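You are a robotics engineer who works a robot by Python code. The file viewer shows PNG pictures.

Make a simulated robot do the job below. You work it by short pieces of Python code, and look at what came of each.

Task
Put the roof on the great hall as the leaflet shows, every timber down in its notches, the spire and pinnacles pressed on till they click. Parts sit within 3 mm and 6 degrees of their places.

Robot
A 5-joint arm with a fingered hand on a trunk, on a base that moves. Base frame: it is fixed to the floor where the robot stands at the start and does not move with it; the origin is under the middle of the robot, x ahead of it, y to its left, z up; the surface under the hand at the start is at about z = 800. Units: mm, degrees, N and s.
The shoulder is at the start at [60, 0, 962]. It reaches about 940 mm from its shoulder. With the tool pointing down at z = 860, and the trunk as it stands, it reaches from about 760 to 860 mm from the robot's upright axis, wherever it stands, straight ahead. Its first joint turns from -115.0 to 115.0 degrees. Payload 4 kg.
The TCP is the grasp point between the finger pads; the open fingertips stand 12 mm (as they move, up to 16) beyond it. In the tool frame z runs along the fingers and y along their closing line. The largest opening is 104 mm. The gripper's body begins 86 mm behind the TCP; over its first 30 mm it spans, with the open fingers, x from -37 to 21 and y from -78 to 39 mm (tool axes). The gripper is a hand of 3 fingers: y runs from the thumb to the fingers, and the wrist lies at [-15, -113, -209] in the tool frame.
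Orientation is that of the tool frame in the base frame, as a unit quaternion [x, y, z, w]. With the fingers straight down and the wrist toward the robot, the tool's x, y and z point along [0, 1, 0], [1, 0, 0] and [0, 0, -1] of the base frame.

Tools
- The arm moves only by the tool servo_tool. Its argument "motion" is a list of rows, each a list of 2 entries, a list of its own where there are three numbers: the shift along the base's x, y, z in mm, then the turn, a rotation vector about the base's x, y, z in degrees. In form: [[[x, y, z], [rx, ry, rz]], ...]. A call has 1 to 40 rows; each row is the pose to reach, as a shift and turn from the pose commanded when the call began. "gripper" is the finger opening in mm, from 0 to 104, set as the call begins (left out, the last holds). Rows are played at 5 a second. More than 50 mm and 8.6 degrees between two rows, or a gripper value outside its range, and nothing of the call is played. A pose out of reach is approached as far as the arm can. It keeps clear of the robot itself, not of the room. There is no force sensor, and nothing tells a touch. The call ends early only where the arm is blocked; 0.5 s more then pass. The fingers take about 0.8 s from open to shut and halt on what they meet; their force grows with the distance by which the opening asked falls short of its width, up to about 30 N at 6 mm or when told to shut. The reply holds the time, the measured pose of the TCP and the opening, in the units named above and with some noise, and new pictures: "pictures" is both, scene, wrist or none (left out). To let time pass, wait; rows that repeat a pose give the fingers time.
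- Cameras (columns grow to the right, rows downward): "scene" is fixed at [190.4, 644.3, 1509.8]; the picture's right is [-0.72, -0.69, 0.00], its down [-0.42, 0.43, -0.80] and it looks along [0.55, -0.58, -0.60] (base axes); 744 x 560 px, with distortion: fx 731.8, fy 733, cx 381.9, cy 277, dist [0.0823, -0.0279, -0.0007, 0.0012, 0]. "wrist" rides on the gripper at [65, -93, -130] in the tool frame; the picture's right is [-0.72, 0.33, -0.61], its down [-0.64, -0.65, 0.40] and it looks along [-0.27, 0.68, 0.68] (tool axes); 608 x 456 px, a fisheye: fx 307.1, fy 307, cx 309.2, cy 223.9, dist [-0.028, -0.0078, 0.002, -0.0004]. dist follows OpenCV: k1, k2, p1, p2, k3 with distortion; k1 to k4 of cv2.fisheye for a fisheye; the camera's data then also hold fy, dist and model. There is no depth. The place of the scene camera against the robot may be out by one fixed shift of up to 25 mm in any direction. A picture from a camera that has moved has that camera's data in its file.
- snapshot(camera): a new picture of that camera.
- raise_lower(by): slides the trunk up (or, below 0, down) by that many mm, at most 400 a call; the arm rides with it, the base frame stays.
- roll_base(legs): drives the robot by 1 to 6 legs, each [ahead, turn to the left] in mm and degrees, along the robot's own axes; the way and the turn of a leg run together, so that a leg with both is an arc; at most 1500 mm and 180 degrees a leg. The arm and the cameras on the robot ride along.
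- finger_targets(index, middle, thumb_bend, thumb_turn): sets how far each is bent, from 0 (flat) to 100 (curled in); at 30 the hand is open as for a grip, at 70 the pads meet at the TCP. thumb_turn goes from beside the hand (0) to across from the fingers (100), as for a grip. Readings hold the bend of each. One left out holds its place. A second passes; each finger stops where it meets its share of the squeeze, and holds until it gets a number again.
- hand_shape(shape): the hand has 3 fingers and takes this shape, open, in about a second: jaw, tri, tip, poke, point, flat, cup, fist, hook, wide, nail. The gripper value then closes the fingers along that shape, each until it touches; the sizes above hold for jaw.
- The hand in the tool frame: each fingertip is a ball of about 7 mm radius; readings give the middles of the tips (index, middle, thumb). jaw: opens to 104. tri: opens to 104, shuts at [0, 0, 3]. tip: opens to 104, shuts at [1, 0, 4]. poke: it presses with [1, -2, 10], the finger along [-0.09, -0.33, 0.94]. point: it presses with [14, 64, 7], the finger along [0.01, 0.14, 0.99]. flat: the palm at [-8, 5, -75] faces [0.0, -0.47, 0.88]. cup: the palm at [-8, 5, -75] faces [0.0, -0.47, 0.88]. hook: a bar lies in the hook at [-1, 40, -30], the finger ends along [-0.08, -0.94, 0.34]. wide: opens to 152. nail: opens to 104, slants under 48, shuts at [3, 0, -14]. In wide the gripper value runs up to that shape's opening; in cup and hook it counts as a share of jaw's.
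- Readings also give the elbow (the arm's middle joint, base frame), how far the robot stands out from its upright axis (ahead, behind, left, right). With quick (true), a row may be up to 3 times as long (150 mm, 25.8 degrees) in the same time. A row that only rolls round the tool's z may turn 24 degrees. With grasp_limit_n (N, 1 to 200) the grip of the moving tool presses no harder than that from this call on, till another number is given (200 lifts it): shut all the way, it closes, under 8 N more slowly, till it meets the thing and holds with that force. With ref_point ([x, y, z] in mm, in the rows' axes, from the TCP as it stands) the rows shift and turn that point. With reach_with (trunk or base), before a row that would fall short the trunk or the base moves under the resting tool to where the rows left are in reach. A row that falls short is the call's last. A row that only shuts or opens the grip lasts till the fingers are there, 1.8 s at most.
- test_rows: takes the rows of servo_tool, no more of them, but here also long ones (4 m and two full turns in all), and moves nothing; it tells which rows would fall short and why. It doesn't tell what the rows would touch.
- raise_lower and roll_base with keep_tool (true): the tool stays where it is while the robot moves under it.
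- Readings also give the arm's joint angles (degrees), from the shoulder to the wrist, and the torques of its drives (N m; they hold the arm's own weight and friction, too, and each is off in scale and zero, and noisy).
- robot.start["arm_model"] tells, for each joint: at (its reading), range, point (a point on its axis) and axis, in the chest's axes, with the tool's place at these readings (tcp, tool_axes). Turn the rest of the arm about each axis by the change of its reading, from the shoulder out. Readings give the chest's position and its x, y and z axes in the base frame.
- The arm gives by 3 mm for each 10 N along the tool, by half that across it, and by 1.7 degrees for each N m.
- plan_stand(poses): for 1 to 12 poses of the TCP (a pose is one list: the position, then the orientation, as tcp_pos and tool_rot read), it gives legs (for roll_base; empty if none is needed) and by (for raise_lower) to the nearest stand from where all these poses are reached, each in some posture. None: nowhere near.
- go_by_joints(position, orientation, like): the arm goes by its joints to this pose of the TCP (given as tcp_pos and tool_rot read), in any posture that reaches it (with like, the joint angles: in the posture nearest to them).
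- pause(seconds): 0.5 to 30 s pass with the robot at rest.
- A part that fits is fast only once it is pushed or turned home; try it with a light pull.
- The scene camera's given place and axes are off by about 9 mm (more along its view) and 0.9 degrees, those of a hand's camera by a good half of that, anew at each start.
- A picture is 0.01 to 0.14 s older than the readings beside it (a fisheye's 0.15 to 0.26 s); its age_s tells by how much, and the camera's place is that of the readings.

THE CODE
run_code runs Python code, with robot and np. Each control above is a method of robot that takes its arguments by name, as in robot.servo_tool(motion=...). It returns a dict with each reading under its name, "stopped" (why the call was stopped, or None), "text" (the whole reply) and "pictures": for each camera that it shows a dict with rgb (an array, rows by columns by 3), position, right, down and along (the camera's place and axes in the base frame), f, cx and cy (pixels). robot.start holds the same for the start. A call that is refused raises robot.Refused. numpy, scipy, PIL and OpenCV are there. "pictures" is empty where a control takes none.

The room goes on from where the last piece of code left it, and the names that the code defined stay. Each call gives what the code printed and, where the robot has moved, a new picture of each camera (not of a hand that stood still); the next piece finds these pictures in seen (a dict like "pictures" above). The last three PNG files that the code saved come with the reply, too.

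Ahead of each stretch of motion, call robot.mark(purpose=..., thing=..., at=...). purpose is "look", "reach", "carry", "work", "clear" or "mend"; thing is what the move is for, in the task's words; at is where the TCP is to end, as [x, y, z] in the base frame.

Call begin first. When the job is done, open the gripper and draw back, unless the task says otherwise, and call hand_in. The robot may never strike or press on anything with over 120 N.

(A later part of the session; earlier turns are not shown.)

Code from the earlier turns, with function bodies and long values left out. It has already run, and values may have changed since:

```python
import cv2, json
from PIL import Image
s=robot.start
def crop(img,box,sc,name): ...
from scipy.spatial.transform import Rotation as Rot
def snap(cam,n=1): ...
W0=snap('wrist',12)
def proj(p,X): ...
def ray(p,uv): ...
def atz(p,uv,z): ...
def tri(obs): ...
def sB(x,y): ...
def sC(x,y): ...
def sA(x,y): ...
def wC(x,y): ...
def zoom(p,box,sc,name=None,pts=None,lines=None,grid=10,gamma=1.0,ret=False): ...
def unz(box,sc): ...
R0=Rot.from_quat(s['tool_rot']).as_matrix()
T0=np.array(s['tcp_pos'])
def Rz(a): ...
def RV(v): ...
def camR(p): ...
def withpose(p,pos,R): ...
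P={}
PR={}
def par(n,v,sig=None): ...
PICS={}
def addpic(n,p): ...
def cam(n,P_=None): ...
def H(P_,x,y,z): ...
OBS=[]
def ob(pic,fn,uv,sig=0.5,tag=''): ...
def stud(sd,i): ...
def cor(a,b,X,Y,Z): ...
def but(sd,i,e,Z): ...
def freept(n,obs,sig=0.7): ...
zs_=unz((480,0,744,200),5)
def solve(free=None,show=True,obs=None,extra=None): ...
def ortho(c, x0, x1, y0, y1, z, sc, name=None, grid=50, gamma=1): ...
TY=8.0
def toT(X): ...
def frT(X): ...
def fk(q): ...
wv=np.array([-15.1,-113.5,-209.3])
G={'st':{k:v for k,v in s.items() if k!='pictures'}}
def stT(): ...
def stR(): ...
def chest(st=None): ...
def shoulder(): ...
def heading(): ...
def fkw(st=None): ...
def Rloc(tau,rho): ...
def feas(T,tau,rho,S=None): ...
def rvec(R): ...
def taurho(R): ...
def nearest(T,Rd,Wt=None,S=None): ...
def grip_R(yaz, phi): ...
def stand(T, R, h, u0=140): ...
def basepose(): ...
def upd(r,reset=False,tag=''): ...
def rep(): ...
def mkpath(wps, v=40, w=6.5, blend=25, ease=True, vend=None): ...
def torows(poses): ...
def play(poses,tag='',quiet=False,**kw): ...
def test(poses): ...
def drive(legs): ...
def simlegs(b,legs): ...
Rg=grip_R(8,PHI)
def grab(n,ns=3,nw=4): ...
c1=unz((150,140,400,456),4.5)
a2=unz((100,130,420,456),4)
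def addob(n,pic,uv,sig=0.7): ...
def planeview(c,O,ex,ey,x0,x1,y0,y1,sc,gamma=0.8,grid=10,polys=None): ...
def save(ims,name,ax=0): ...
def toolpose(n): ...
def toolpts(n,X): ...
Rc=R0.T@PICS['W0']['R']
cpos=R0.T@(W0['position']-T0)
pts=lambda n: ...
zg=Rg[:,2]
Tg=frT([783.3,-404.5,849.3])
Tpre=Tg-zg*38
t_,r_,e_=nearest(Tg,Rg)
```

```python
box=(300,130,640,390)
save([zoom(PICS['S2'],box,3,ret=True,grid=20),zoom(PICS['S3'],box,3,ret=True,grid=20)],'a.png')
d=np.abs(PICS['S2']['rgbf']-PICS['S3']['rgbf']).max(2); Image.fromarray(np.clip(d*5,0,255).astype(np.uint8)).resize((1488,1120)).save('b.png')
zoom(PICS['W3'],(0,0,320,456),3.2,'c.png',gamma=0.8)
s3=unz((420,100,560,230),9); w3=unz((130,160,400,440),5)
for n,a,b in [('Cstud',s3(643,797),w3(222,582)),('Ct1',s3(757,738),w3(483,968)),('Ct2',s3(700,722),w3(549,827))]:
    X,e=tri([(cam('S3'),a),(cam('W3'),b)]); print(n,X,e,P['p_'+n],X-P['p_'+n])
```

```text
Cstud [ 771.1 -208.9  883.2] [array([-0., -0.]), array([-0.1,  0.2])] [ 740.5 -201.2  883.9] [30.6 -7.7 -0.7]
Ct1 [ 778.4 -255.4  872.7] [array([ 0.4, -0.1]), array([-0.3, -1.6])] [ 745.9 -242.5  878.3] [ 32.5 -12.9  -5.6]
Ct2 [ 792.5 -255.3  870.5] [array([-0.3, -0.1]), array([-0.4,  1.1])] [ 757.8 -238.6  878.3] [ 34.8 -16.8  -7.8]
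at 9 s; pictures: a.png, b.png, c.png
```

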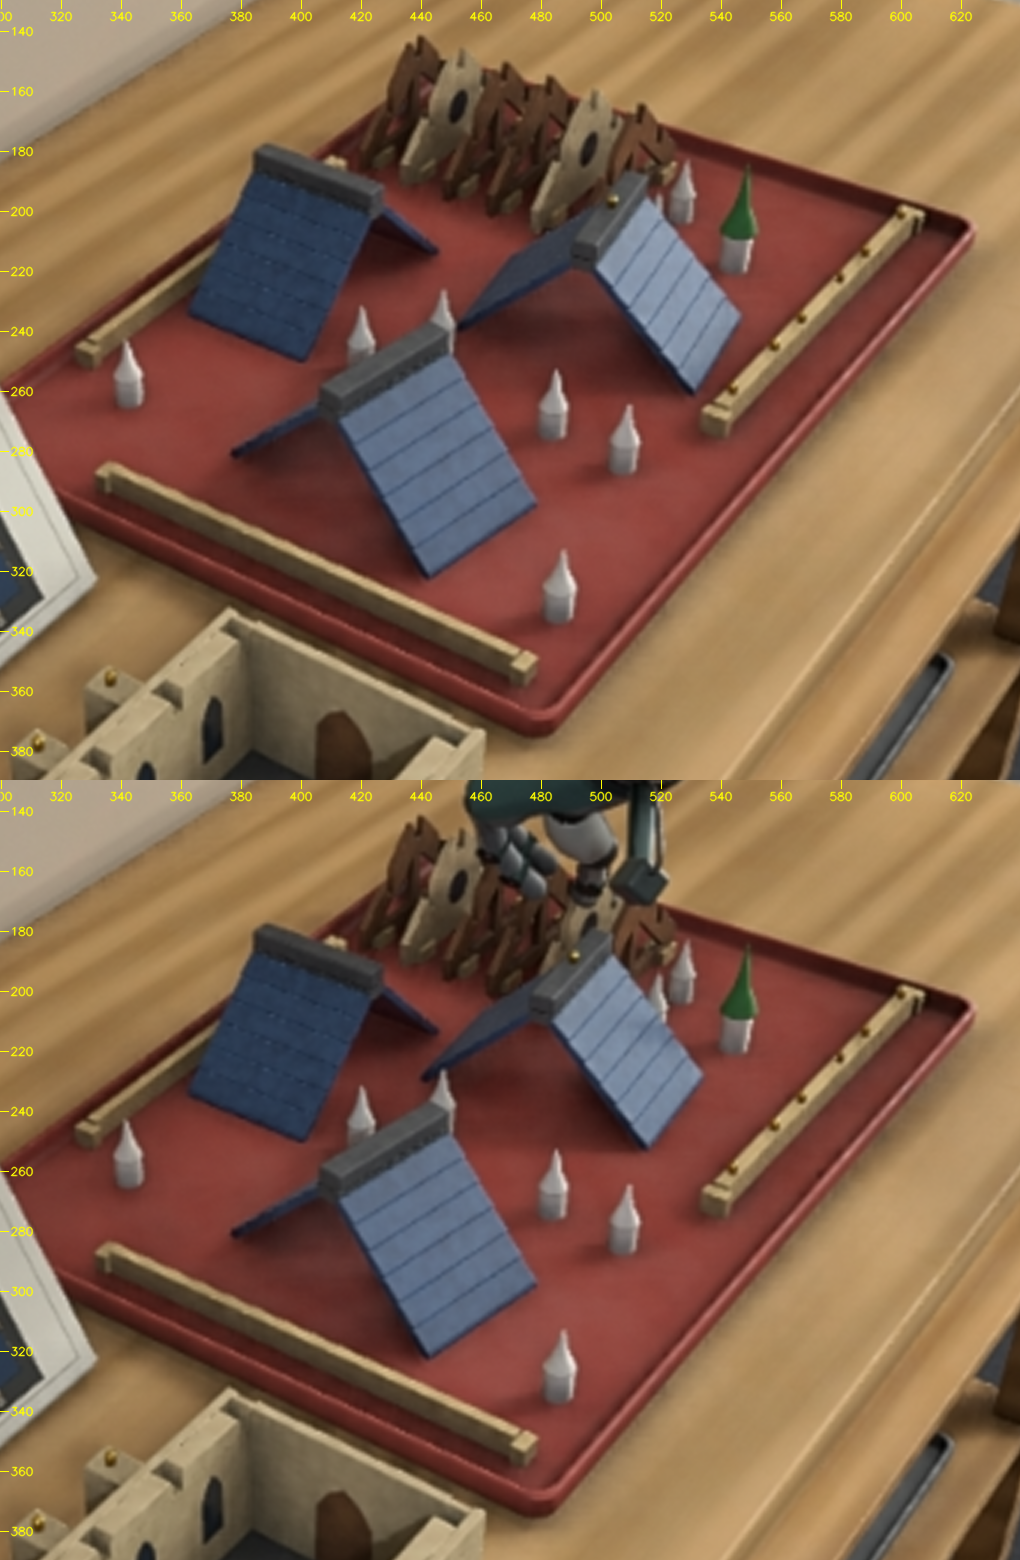

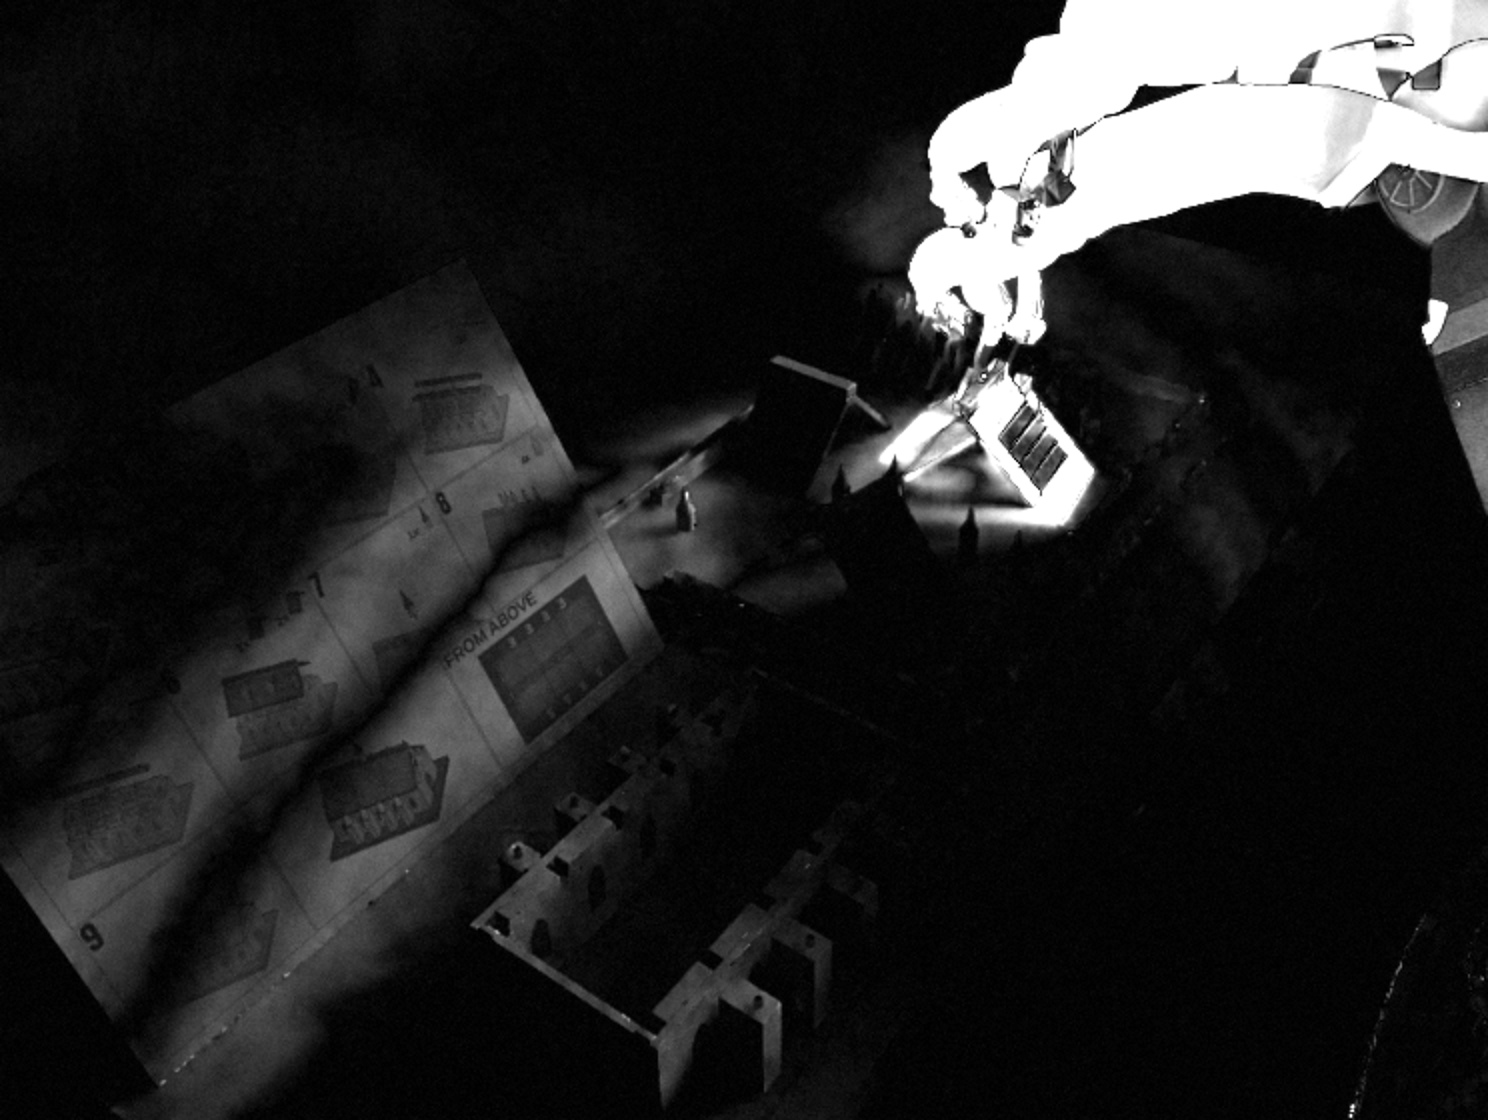

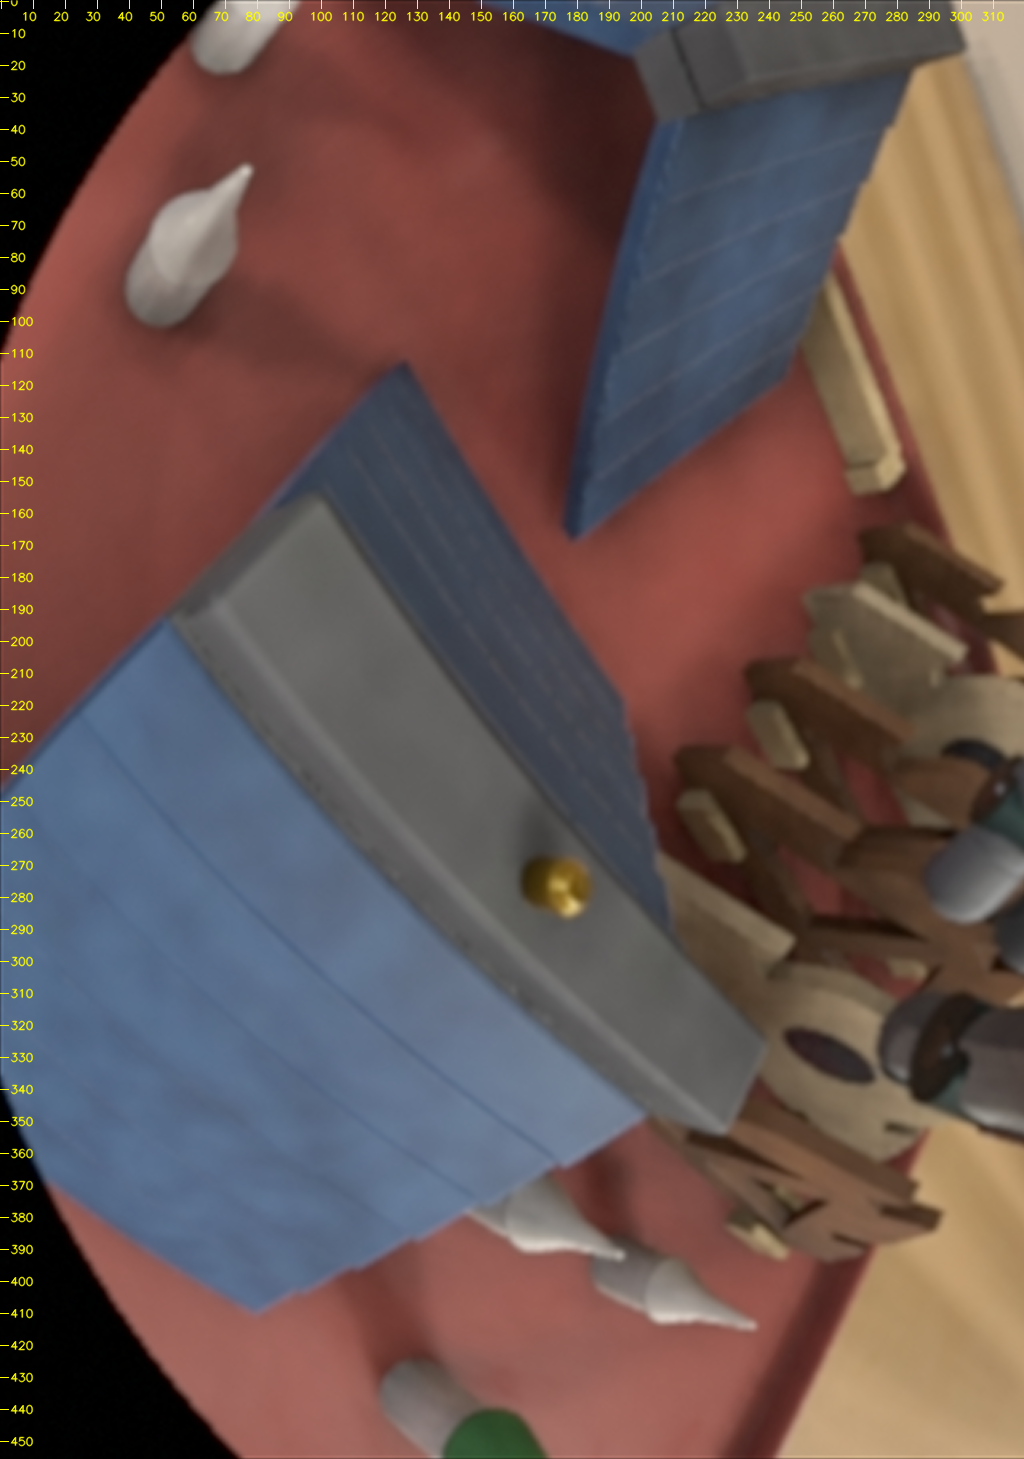

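```python
c3=unz((0,0,320,456),3.2)
addob('pinD','W3',c3(247,170)); addob('pinG','W3',w3(322,1161)); addob('pinH','W3',w3(528,1271)); addob('Bc3','W3',c3(572,544)); addob('g2win','W3',w3(647,849),0.4); addob('Bt2','W3',c3(968,47),1);addob('Bt3','W3',c3(750,97),1)
freept('Cstud2',[('S3',s3(643,797)),('W3',w3(222,582))],1)
s2=unz((455,0,585,135),10); s1=unz((315,0,515,195),7)
# tool pose from the wrist picture's pose
par('m_t',[65,-93.5,-130.5],1.0); 
def mount():
    ts=[];rs=[]
    for n,p in PICS.items():
        if n[0]=='W': T,R=toolpose(n); ts.append(R.T@(p['position']-T)); rs.append(R.T@p['R'])
    return np.mean(ts,0),Rot.from_matrix(rs).mean().as_matrix(),np.array(ts)
MT,MR,ts=mount(); print(MT,ts); del P['m_t'],PR['m_t']
def toolc(n,P_=None):
    P_=P if P_ is None else P_; p=PICS['W'+n[1:]]; nm=p['name']
    R=RV(P_['e_r'+nm])@p['R']@MR.T; return p['position']+P_['e_t'+nm]-R@MT,R
def tipfn(n,i):
    tp=np.array((PICS[n]['st'] if 'st' in PICS[n] else s)['fingertips'][i])
    def f(P): T,R=toolc(n,P); return T+R@tp
    return f
OBS[:]=[o for o in OBS if o[4]!='tip']
for n,i,uv,sg in [('S0',0,zs_(122,712),1.2),('S0',1,zs_(163,690),1.2),('S0',2,zs_(598,877),1.5),('S1',0,s1(133,1083),1.2),('S1',2,s1(806,1255),1.5),('S2',0,s2(300,1150),.7),('S2',1,s2(355,1073),.7),('S2',2,s2(550,1190),1),('S3',0,s3(524,592),.7),('S3',1,s3(556,520),.7),
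  ('W1',0,c1(793,368),2),('W1',1,c1(873,446),2),('W2',0,a2(816,553),1.5),('W2',1,a2(903,620),1.5),('W2',2,a2(745,828),2.5),('W3',0,w3(857,582),1.5),('W3',1,w3(962,664),1.5),('W3',2,w3(800,822),2.5)]: ob(n,tipfn(n,i),uv,sg,'tip')
def showp(*ns):
    for n in ns: print(n,np.round(P[n],2).tolist())
solve(show=False); showp('s_t','s_r','w_t','w_r','hall','pitch','zt',*[k for k in P if k.startswith('e_')]); print(toT(P['p_g2win']),toT(P['p_g1win']))
for o in OBS:
    e=proj(cam(o[0]),o[1](P))[0]-o[2]
    if np.hypot(*e)>2.5*o[3] or o[4]=='tip' or o[0]=='W3': print('  res',o[0],o[4],o[2],e)
for n in '123':
    T,R=toolc('W'+n); c=PICS['W'+n]['cmd']; print(n,T-c[0],rvec(R@c[1].T),toolpose('W'+n)[0]-c[0])
```

```text
[  64.3  -93.8 -130.5] [[  64.5  -94.6 -132.3]
 [  64.4  -94.1 -130.7]
 [  64.9  -93.6 -129.7]
 [  63.3  -92.8 -129.2]]
s_t [-9.04, 4.58, -14.59]
s_r [-0.67, -0.45, 0.32]
w_t [-1.27, -7.55, 13.6]
w_r [-0.12, 0.17, -0.37]
hall [585.92, 279.16, 7.87]
pitch [45.07]
zt [884.61]
e_tW0 [0.12, -0.16, -0.26]
e_rW0 [0.03, -0.03, -0.01]
e_tW1 [-0.03, 0.18, 0.36]
e_rW1 [0.05, -0.07, 0.02]
e_tW2 [-0.0, -0.22, -0.08]
e_rW2 [-0.17, 0.05, -0.11]
e_tW3 [-0.08, 0.19, -0.01]
e_rW3 [0.02, 0.04, 0.05]
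[ 780.4 -421.8  835.2] [ 870.6 -421.2  835.6]
  res W3 pinD [76.8 52.8] [0. 0.]
  res W3 pinG [194.  391.8] [-0.  -0.2]
  res W3 pinH [235.2 413.8] [ 0.1 -0. ]
  res W3 Bc3 [178.4 169.7] [0.1 0. ]
  res W3 g2win [259.  329.4] [-0.1  0.1]
  res W3 Bt2 [302.2  14.3] [-0.   0.5]
  res W3 Bt3 [234.  30.] [-0.6 -1.2]
  res W3 Cstud2 [174. 276.] [-0.  0.]
  res S0 tip [504. 142.] [0.1 0.5]
  res S0 tip [512.2 137.6] [ 0.1 -0.5]
  res S0 tip [599.2 175. ] [-0.3  0.1]
  res S1 tip [333.6 154.3] [0.8 1.1]
  res S1 tip [429.7 178.9] [0.3 0.5]
  res S2 tip [484.6 114.5] [-0. -0.]
  res S2 tip [490.1 106.8] [-0.1 -0.2]
  res S2 tip [509.6 118.5] [ 0. -0.]
  res S3 tip [477.8 165.3] [-0.3  0.5]
  res S3 tip [481.3 157.3] [0.2 0. ]
  res W1 tip [325.8 221.4] [-0.5  1. ]
  res W1 tip [343.6 238.7] [ 0.1 -0.6]
  res W2 tip [303.6 267.9] [0.8 0.1]
  res W2 tip [325.4 284.6] [0.3 0.5]
  res W2 tip [285.9 336.6] [ 0.5 -0.9]
  res W3 tip [301. 276.] [-0.7 -1.2]
  res W3 tip [322.  292.4] [ 1.3 -0.7]
  res W3 tip [289.6 324. ] [-0.7  1.6]
1 [-0.3  0.5  0.5] [-0.   0.1  0. ] [0. 0. 0.]
2 [-0.6 -0.2 -0.8] [-0.  -0.  -0.1] [-0.9 -0.1 -0.2]
3 [ 0.2  0.  -0.8] [ 0.2  0.2 -0. ] [-0.5  1.4  0.1]
at 9 s; pictures: none, as the robot has not moved
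```

```python
from scipy.ndimage import map_coordinates, gaussian_filter1d
def earclip(pl):
    pl=[np.array(p,float) for p in pl]; idx=list(range(len(pl))); out=[]
    cr=lambda a,b,c:(b[0]-a[0])*(c[1]-a[1])-(b[1]-a[1])*(c[0]-a[0])
    if sum(pl[i][0]*pl[(i+1)%len(pl)][1]-pl[i][1]*pl[(i+1)%len(pl)][0] for i in idx)<0: idx=idx[::-1]
    while len(idx)>3:
        for k in range(len(idx)):
            a,b,c=idx[k-1],idx[k],idx[(k+1)%len(idx)]
            if cr(pl[a],pl[b],pl[c])<=1e-9: continue
            if any(cr(pl[a],pl[b],pl[j])>1e-9 and cr(pl[b],pl[c],pl[j])>1e-9 and cr(pl[c],pl[a],pl[j])>1e-9 for j in idx if j not in(a,b,c)): continue
            out.append((a,b,c)); idx.pop(k); break
        else: break
    out.append(tuple(idx[:3])); return out
class Mesh:
    def __init__(m): m.V=[];m.E=[];m.F=[]
    def prism(m,pl,y0,y1,caps=True,edges=True,axis='y'):
        n=len(pl); o=len(m.V)
        for y in(y0,y1): m.V+=[([p[0],y,p[1]] if axis=='y' else [p[0],p[1],y]) for p in pl]
        for i in range(n):
            j=(i+1)%n
            if edges: m.E+=[(o+i,o+j),(o+n+i,o+n+j),(o+i,o+n+i)]
            m.F+=[(o+i,o+j,o+n+j),(o+i,o+n+j,o+n+i)]
        if caps:
            for t in earclip(pl): m.F+=[tuple(o+k for k in t),tuple(o+n+k for k in t)]
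        return m
    def box(m,x0,x1,y0,y1,z0,z1,edges=True): return m.prism([(x0,z0),(x1,z0),(x1,z1),(x0,z1)],y0,y1,edges=edges)
    def line(m,pts,closed=False):
        o=len(m.V); m.V+=[list(p) for p in pts]; n=len(pts); m.E+=[(o+i,o+(i+1)%n) for i in range(n if closed else n-1)]; return m
    def done(m): m.V=np.array(m.V,float); m.E=np.array(m.E); m.F=np.array(m.F); return m
def occluded(C,X,tris,eps=0.25):
    if len(tris)==0: return np.zeros(len(X),bool)
    D=X-C; L=np.linalg.norm(D,axis=1); D=D/L[:,None]
    e1=tris[:,1]-tris[:,0]; e2=tris[:,2]-tris[:,0]; sv=C-tris[:,0]
    n=np.cross(e1,e2); q=np.cross(sv,e1); p=np.cross(e2,sv)
    det=-D@n.T; det=np.where(np.abs(det)<1e-9,1e-9,det)
    u=(D@p.T)/det; v=(D@q.T)/det; t=(e2*q).sum(1)[None]/det
    return ((u>1e-4)&(v>1e-4)&(u+v<1-1e-4)&(t>1)&(t<L[:,None]-eps)).any(1)
def capocc(C,X,caps,m=1.0):
    out=np.zeros(len(X),bool); D=X-C; L=np.linalg.norm(D,axis=1); D=D/L[:,None]
    for a,b,r in caps:
        for t in np.linspace(0,1,max(2,int(np.linalg.norm(b-a)/r*2.5)+1)):
            c=a+(b-a)*t-C; k=D@c; out|=(k<L+r*.5)&(k>0)&(c@c-k*k<(r+m)**2)
    return out
def handcaps(T,R,tips):
    caps=[]; tips=np.array(tips)
    for i in(0,1):
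        t=tips[i]; g=(t[1]-7)/52.; b=np.array([10 if i==0 else -14,27.,-80 if i==0 else -86]); k2=t+np.array([1 if i==0 else -1,8*(1-g)+1*g,-19]); k1=k2+np.array([1 if i==0 else -1,9*(1-g)-4*g,-25])
        caps+=[(t,k2,8),(k2,k1,10.5),(k1,b,11)]
    t=tips[2]; g=(-t[1]-8)/52.; k2=t+[0,-7*(1-g)+4*g,-22]; k1=k2+[0,-8*(1-g)+6*g,-33]; caps+=[(t,k2,9),(k2,k1,11),(k1,np.array([3,-32.,-105]),18)]
    caps+=[(np.array([-3,22.,-92]),np.array([-12,-70.,-150]),30),(np.array([-15,-70.,-152]),np.array([-15,-113.,-209]),46)]
    return [(T+R@a,T+R@b,r) for a,b,r in caps]
def piccaps(n):
    if 'W'+n[1:] not in PICS: return []
    p=PICS['W'+n[1:]]; T,R=toolc(n); caps=handcaps(T,R,(p['st'] if 'st' in p else s)['fingertips'])
    if n[0]=='S':
        caps+=[(T+R@np.array([69,-101.,-138]),T+R@np.array([30,-85.,-160]),18)]
        if 'st' in p: caps+=[(T+R@wv,np.array(p['st']['elbow']),52)]
    return caps
def samples(m,step):
    L=np.linalg.norm(m.V[m.E[:,0]]-m.V[m.E[:,1]],axis=1); ii=[];tt=[]
    for k,l in enumerate(L):
        n=max(1,int(round(l/step))); ii+=[k]*n; tt+=list((np.arange(n)+.5)/n)
    return np.array(ii),np.array(tt)
def spts(V,E,ii,tt): return V[E[ii,0]]*(1-tt[:,None])+V[E[ii,1]]*tt[:,None]
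def visible(n,c,X,tris,hand=True):
    uv=proj(c,X); h,w=c['rgb'].shape[:2]
    ok=(uv[:,0]>3)&(uv[:,0]<w-4)&(uv[:,1]>3)&(uv[:,1]<h-4)&((X-c['position'])@c['along']>0)
    if c['model']=='fisheye': ok&=np.hypot(uv[:,0]-c['cx'],uv[:,1]-c['cy'])<322
    ok&=~occluded(c['position'],X,tris)
    if hand: ok&=~capocc(c['position'],X,piccaps(n))
    return ok
def overlay(n,objs,box=None,sc=None,name=None,gamma=0.7,others=(),hand=True,c=None,pts=None,ret=False):
    c=cam(n) if c is None else c; tris=np.concatenate([V[m.F] for m,V in list(objs)+list(others)]); lines=[]; al=[]
    for m,V in objs:
        ii,tt=samples(m,1.6); X=spts(V,m.E,ii,tt); ok=visible(n,c,X,tris,hand); d=V[m.E[ii,1]]-V[m.E[ii,0]]; d/=np.linalg.norm(d,axis=1)[:,None]
        a=proj(c,X[ok]-d[ok]*.25); b=proj(c,X[ok]+d[ok]*.25); lines+=[np.array([p,q]) for p,q in zip(a,b)]; al.append(a)
    al=np.concatenate(al)
    if box is None: box=tuple(int(v) for v in np.r_[al.min(0)-12,al.max(0)+12])
    if sc is None: sc=min(12,1200/max(box[2]-box[0],box[3]-box[1]))
    return zoom(c,box,sc,name,lines=lines,gamma=gamma,pts=pts,ret=ret)
def findedges(c,uv,nrm,rng,thr=2.0):
    if 'g' not in c: c['g']=(255*(c['rgbf']/255)**0.9).astype(np.float32)
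    ts=np.arange(-rng-1,rng+1.01,0.25); tg=np.c_[-nrm[:,1],nrm[:,0]]; prof=0
    for k in(-1,0,1):
        q=uv[:,None]+nrm[:,None]*ts[None,:,None]+tg[:,None]*k*0.8
        prof=prof+cv2.remap(c['g'],q[...,0].astype(np.float32),q[...,1].astype(np.float32),cv2.INTER_CUBIC)/3
    g=np.linalg.norm(gaussian_filter1d(prof,2,axis=1,order=1,mode='nearest'),axis=2)*4
    pk=np.zeros_like(g,bool); pk[:,1:-1]=(g[:,1:-1]>g[:,:-2])&(g[:,1:-1]>=g[:,2:]); pk&=np.abs(ts)[None]<=rng
    scv=np.where(pk,np.sqrt(g)*np.exp(-.5*(ts[None]/(rng*.6))**2),0); j=np.clip(scv.argmax(1),1,len(ts)-2); i=np.arange(len(uv))
    den=g[i,j-1]-2*g[i,j]+g[i,j+1]; off=ts[j]+0.25*np.clip(.5*(g[i,j-1]-g[i,j+1])/np.where(np.abs(den)<1e-9,-1e-9,den),-1,1)
    st=np.where(scv.max(1)>0,g[i,j],0); return off,np.where(st>thr,np.minimum(1,st/12),0)
def edgefit(pics,build,x0,sig=None,rngs=(4,3,2,1.5,1.2),others=(),step=2.0,camf=None,hand=True,show=True,mask=None,wts=None):
    # build(x)-> list of (mesh,V); camf(n,x)-> camera
    x0=np.array(x0,float); x=x0.copy(); camf=camf or (lambda n,x,C={}:cam(n))
    for rng in rngs:
        objs=build(x); tris=np.concatenate([V[m.F] for m,V in list(objs)+list(others)]); data=[]
        for n in pics:
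            c=camf(n,x)
            for k,(m,V) in enumerate(objs):
                ii,tt=samples(m,step); X=spts(V,m.E,ii,tt); ok=visible(n,c,X,tris,hand)
                if mask: ok&=mask(n,X,proj(c,X))
                ii,tt,X=ii[ok],tt[ok],X[ok]
                if len(X)==0: continue
                d=V[m.E[ii,1]]-V[m.E[ii,0]]; d/=np.linalg.norm(d,axis=1)[:,None]; uv=proj(c,X); t=proj(c,X+d*.2)-uv; ln=np.linalg.norm(t,axis=1); t/=ln[:,None]; nr=np.c_[-t[:,1],t[:,0]]
                off,w=findedges(c,uv,nr,rng); w=w*np.minimum(1,np.sqrt(ln/.2*step/3))*(wts.get(n,1) if wts else 1); g=w>0
                data.append((n,k,ii[g],tt[g],uv[g]+nr[g]*off[g,None],nr[g],w[g]))
        def res(x):
            objs=build(x); cs={n:camf(n,x) for n in pics}; out=[((proj(cs[n],spts(objs[k][1],objs[k][0].E,ii,tt))-q)*nr).sum(1) for n,k,ii,tt,q,nr,w in data if len(ii)]
            return np.concatenate(out)
        W=np.concatenate([d[6] for d in data])
        for it in range(3):
            r=res(x); J=np.stack([(res(x+np.eye(len(x))[j]*1e-2)-r)/1e-2 for j in range(len(x))],1)
            w=W**2/(1+(r/(0.35*rng))**2)/0.6**2; A=J.T@(J*w[:,None]); b=J.T@(w*r)
            if sig is not None: A=A+np.diag(1/np.array(sig,float)**2); b=b+(x-x0)/np.array(sig,float)**2
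            x=x-np.linalg.solve(A,b)
    r=res(x); sd=np.sqrt(np.diag(np.linalg.inv(A)))
    if show: print('fit',np.round(x,2).tolist(),'+-',np.round(sd,2).tolist(),'n',{n:sum(len(d[2]) for d in data if d[0]==n) for n in pics},'mad',round(float(np.median(np.abs(r))),2))
    return x
# plate model: hw, side height, apex, ridge notch half width & floor, purlin notch in/out & floor, thickness, window z, window r
SH=np.array([54.5,16,70.5,5.5,54,26,35,28,6.5,31,10.])
def plate(sh,kind):
    hw,hs,ap,rw,rz,p0,p1,pz,th,wz,wr=sh; top=lambda x:ap+(hs-ap)*x/hw
    half=[(hw,0),(hw,hs),(p1,top(p1)),(p1,pz),(p0,pz),(p0,top(p0)),(rw,top(rw)),(rw,rz)]
    m=Mesh().prism(half+[(-x,z) for x,z in half[::-1]],-th/2,th/2)
    if kind=='g':
        for y in(-th/2-.3,th/2+.3): m.line([(wr*np.cos(a),y,wz+wr*np.sin(a)) for a in np.arange(24)*np.pi/12],True)
    return m.done()
def place(m,T,R): return (m,m.V@R.T+T)
RACKR=Rz(TY-90)   # plate x along -v, normal along u
def rackobjs(x,ks=range(6)):
    sh=x[4:]; mg,mt=plate(sh,'g'),plate(sh,'t'); R=Rz(x[3])@RACKR
    return [place(mg if k in(1,4) else mt,frT(x[:3])+R@[0,30*(k-1),0],R) for k in ks]
def roofmesh(q=(6.5,39.8,76,66,67.5,3.5,4.0)):
    cw,hl,ct,cb,ew,eh,th=q
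    m=Mesh().box(-cw,cw,-hl,hl,cb,ct)
    for sg in(1,-1): m.prism([(sg*cw,cb+1.),(sg*ew,eh),(sg*(ew-th*.72),eh-th*.7),(sg*cw,cb+1-th*1.4)],-hl,hl)
    return m.done()
RM=roofmesh(); Cnow=place(RM,np.r_[P['p_Cstud2'][:2],804],Rz(16))
x0=np.r_[783.6,-421.8,804,0,SH]
xr=edgefit(['W2','W3','S0'],rackobjs,x0,sig=[2,2,2,1]+[2]*11,others=[Cnow],rngs=(2.5,2,1.5,1.2))
overlay('W3',rackobjs(xr),name='a.png',others=[Cnow]); overlay('W2',rackobjs(xr),name='b.png')
```

```text
fit [782.33, -420.66, 806.47, 0.17, 56.14, 14.98, 70.61, 5.41, 52.93, 26.16, 34.31, 27.01, 5.15, 29.85, 10.49] +- [0.08, 0.14, 0.15, 0.05, 0.12, 0.18, 0.2, 0.13, 0.25, 0.11, 0.11, 0.2, 0.06, 0.26, 0.16] n {'W2': 1378, 'W3': 663, 'S0': 1114} mad 0.29
at 9 s; pictures: a.png, b.png
```

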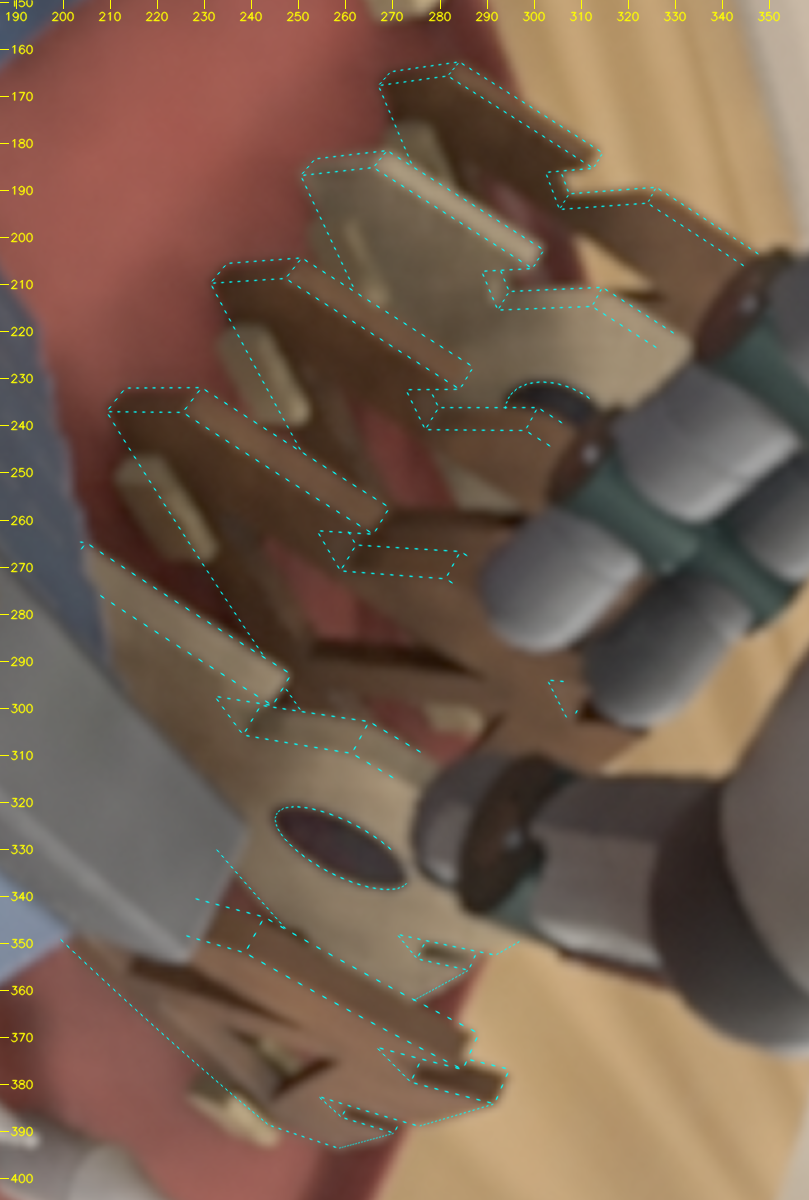

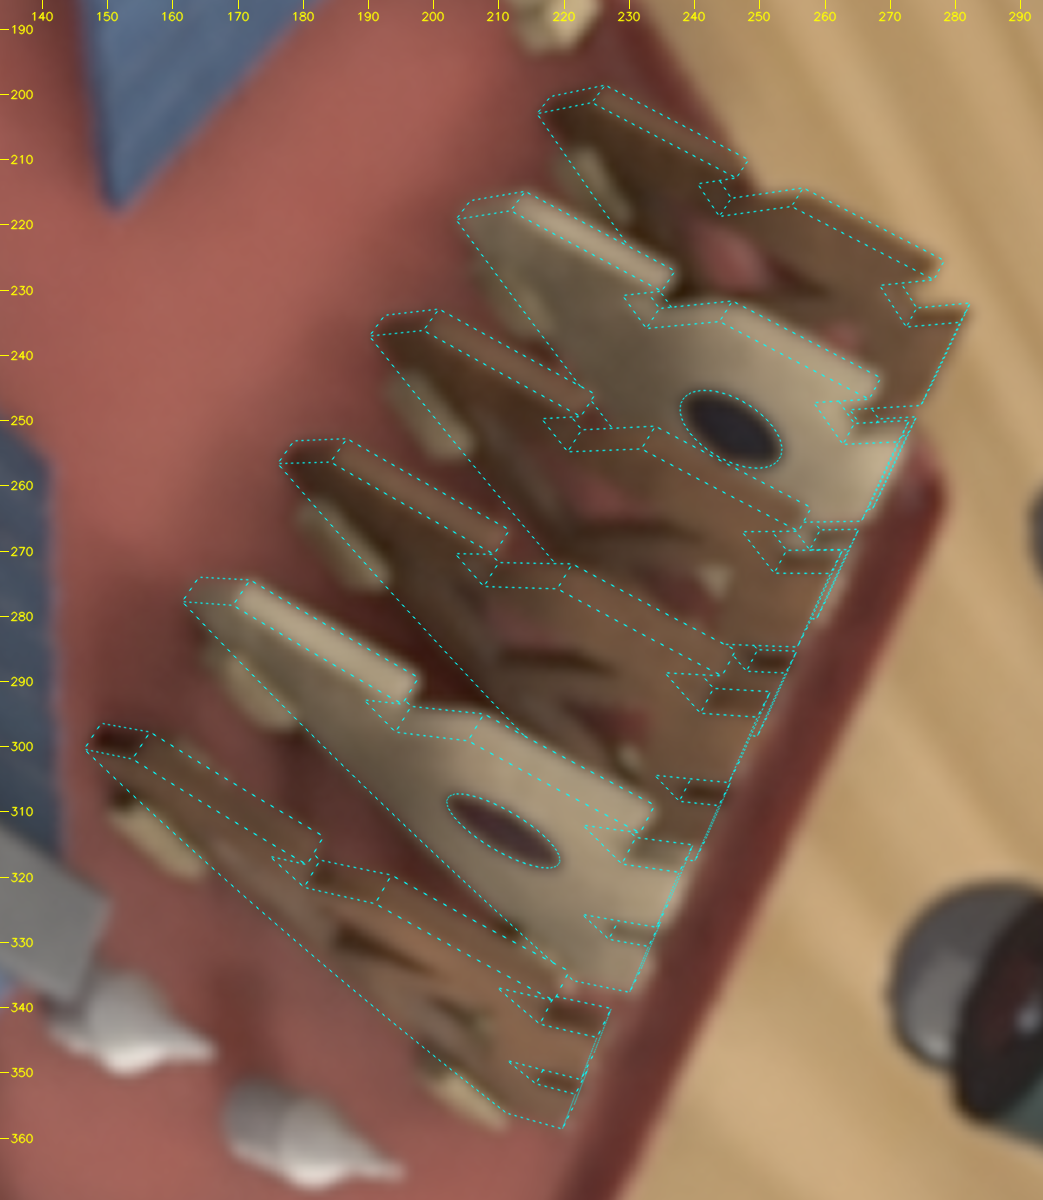

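```python
SH=xr[4:].copy(); SH[8]=5.6; MG,MTR=plate(SH,'g'),plate(SH,'t')
GL=np.array([-16.7,0,46.5])  # TCP in plate frame
Tg=frT(xr[:3])+RACKR@GL; Tc=Tg+[-0.2,0,0.8]
t_,r_,e_=nearest(Tc,Rz(xr[3])@Rg); print(toT(Tc),e_)
play(mkpath([(Tc-zg*25,t_,r_),(Tc,t_,r_)],v=14,blend=8)); grab('4',ns=0,nw=2)
play([(G['T'],G['R'])],gripper=0,grasp_limit_n=15); grab('5')
save([zoom(PICS[n],(170,200,390,400),4,gamma=0.7,ret=True) for n in('W4','W5')],'a.png',1)
```

```text
[ 782.1 -403.9  853.8] [ 0.1 -0.   0.1]
t=9.7 stop=None T=[ 831.1 -289.1  854.5] Tt=[ 782.8 -402.   854.5] dT=[0.4 2.  0.7] dR=[0.1 0.2 0.1] fk-dT=[-1.2 -0.6  0.2] fk-dR=[-0.1  0.   0.1] gap=12.8 base=[137.8  -3.8   5. ]
  q=[38.5, 39.4, 0.0, 82.8, 0.0, 11.5, -44.4] tq=[0.95, -22.39, -0.28, -10.64, 0.01, -0.8, -0.04] tips=[[6.6, 13.9, 3.4], [-11.6, 15.5, 4.3], [0.5, -15.7, 3.3]]
t=11.2 stop=None T=[ 831.5 -289.3  854.7] Tt=[ 783.1 -402.2  854.7] dT=[0.8 1.8 0.9] dR=[-0.   0.3  0.2] fk-dT=[-1.5 -0.4 -0.1] fk-dR=[ 0.  -0.1  0. ] gap=0.0 base=[137.9  -3.8   5. ]
  q=[38.5, 39.4, 0.0, 82.8, 0.0, 11.5, -44.4] tq=[0.85, -22.89, -0.3, -9.47, 0.01, -0.63, 0.01] tips=[[6.7, 7.2, 5.2], [-11.2, 8.5, 3.5], [-0.2, -7.2, 3.1]]
at 11 s; pictures: scene, wrist, a.png
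```

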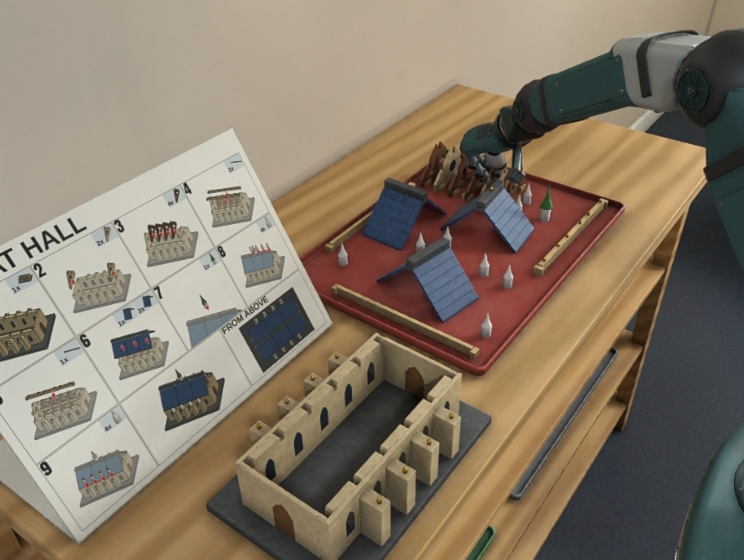

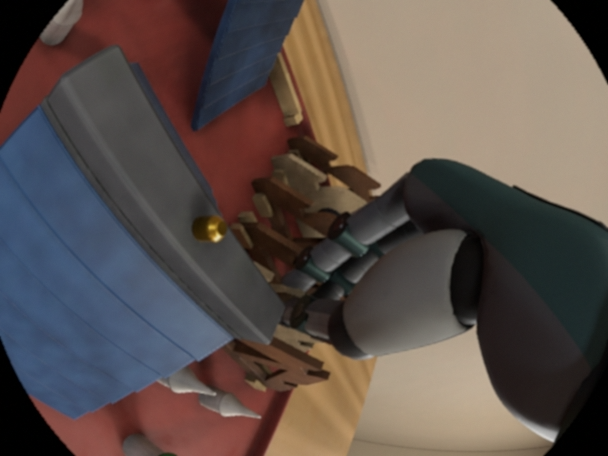

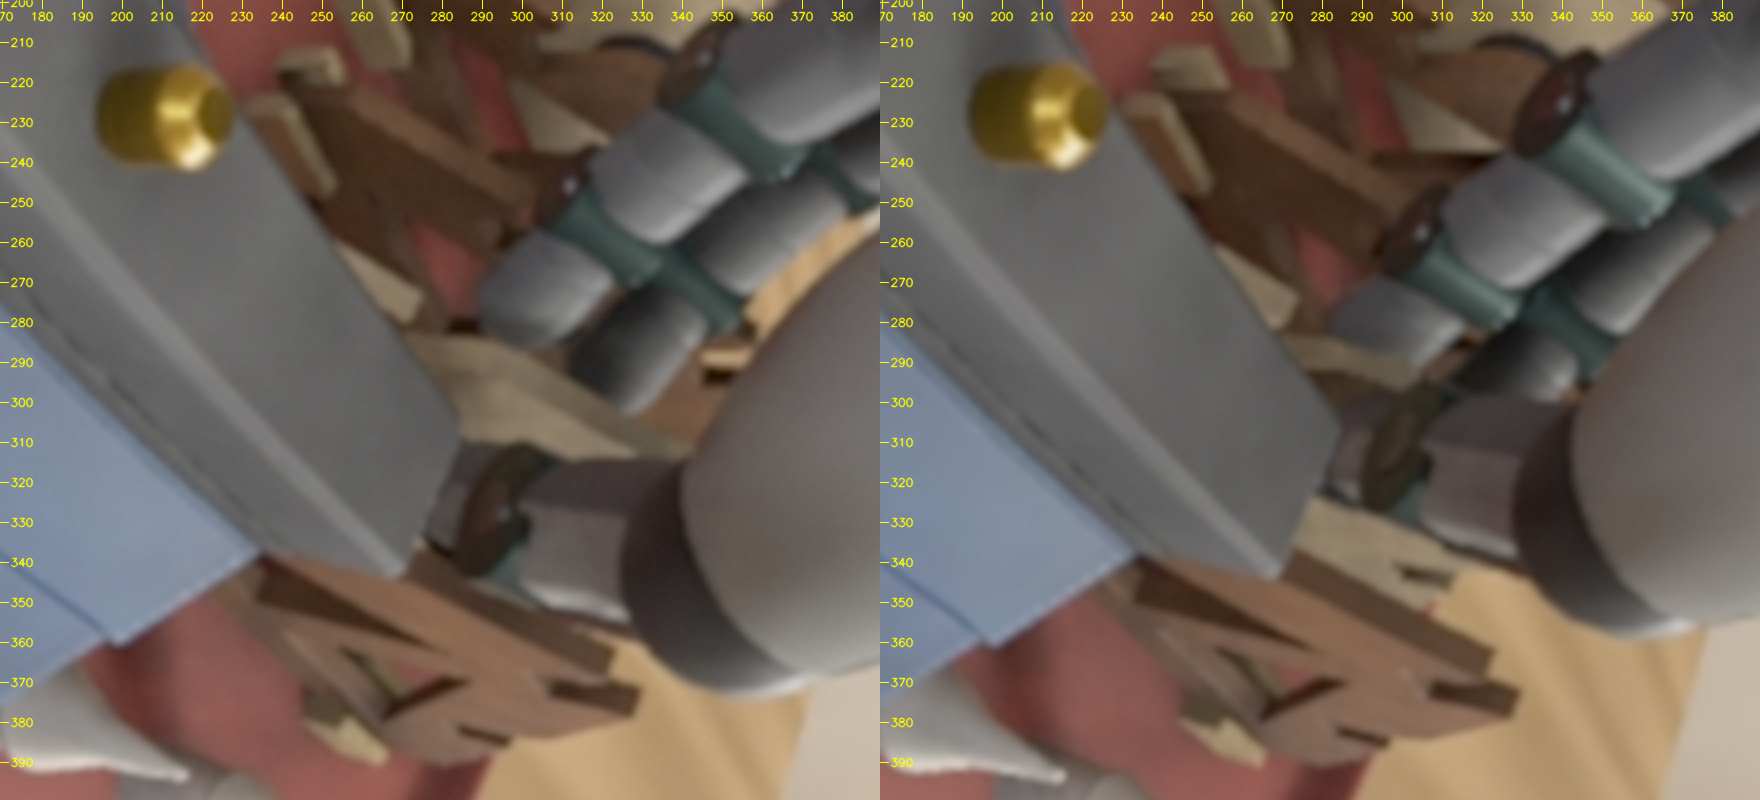

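```python
robot.mark(purpose='carry',thing='gable',at=frT([604,308,925]).tolist())
t_,r_,_=taurho(G['R'])
play(mkpath([(G['T']+[0,0,95],t_,r_)],v=22)); grab('6')
zoom(PICS['W6'],(170,170,420,420),5,'a.png',gamma=0.7)
zoom(PICS['S6'],(420,70,560,210),9,'b.png',gamma=0.7)
```

```text
t=12.9 stop=None T=[ 829.9 -289.2  950.4] Tt=[ 781.6 -401.9  950.4] dT=[-0.8  1.9  1.6] dR=[0.1 0.2 0.1] fk-dT=[-0.1 -0.5 -1. ] fk-dR=[-0.   0.1  0.1] gap=0.0 base=[137.8  -3.8   5. ]
  q=[38.5, 33.5, 0.0, 76.5, 0.0, 23.8, -44.4] tq=[0.61, -22.06, -0.27, -11.41, 0.03, -0.95, 0.0] tips=[[6.9, 6.3, 5.2], [-11.2, 8.5, 3.5], [-0.6, -8.5, 2.4]]
at 13 s; pictures: scene, wrist, a.png, b.png
```

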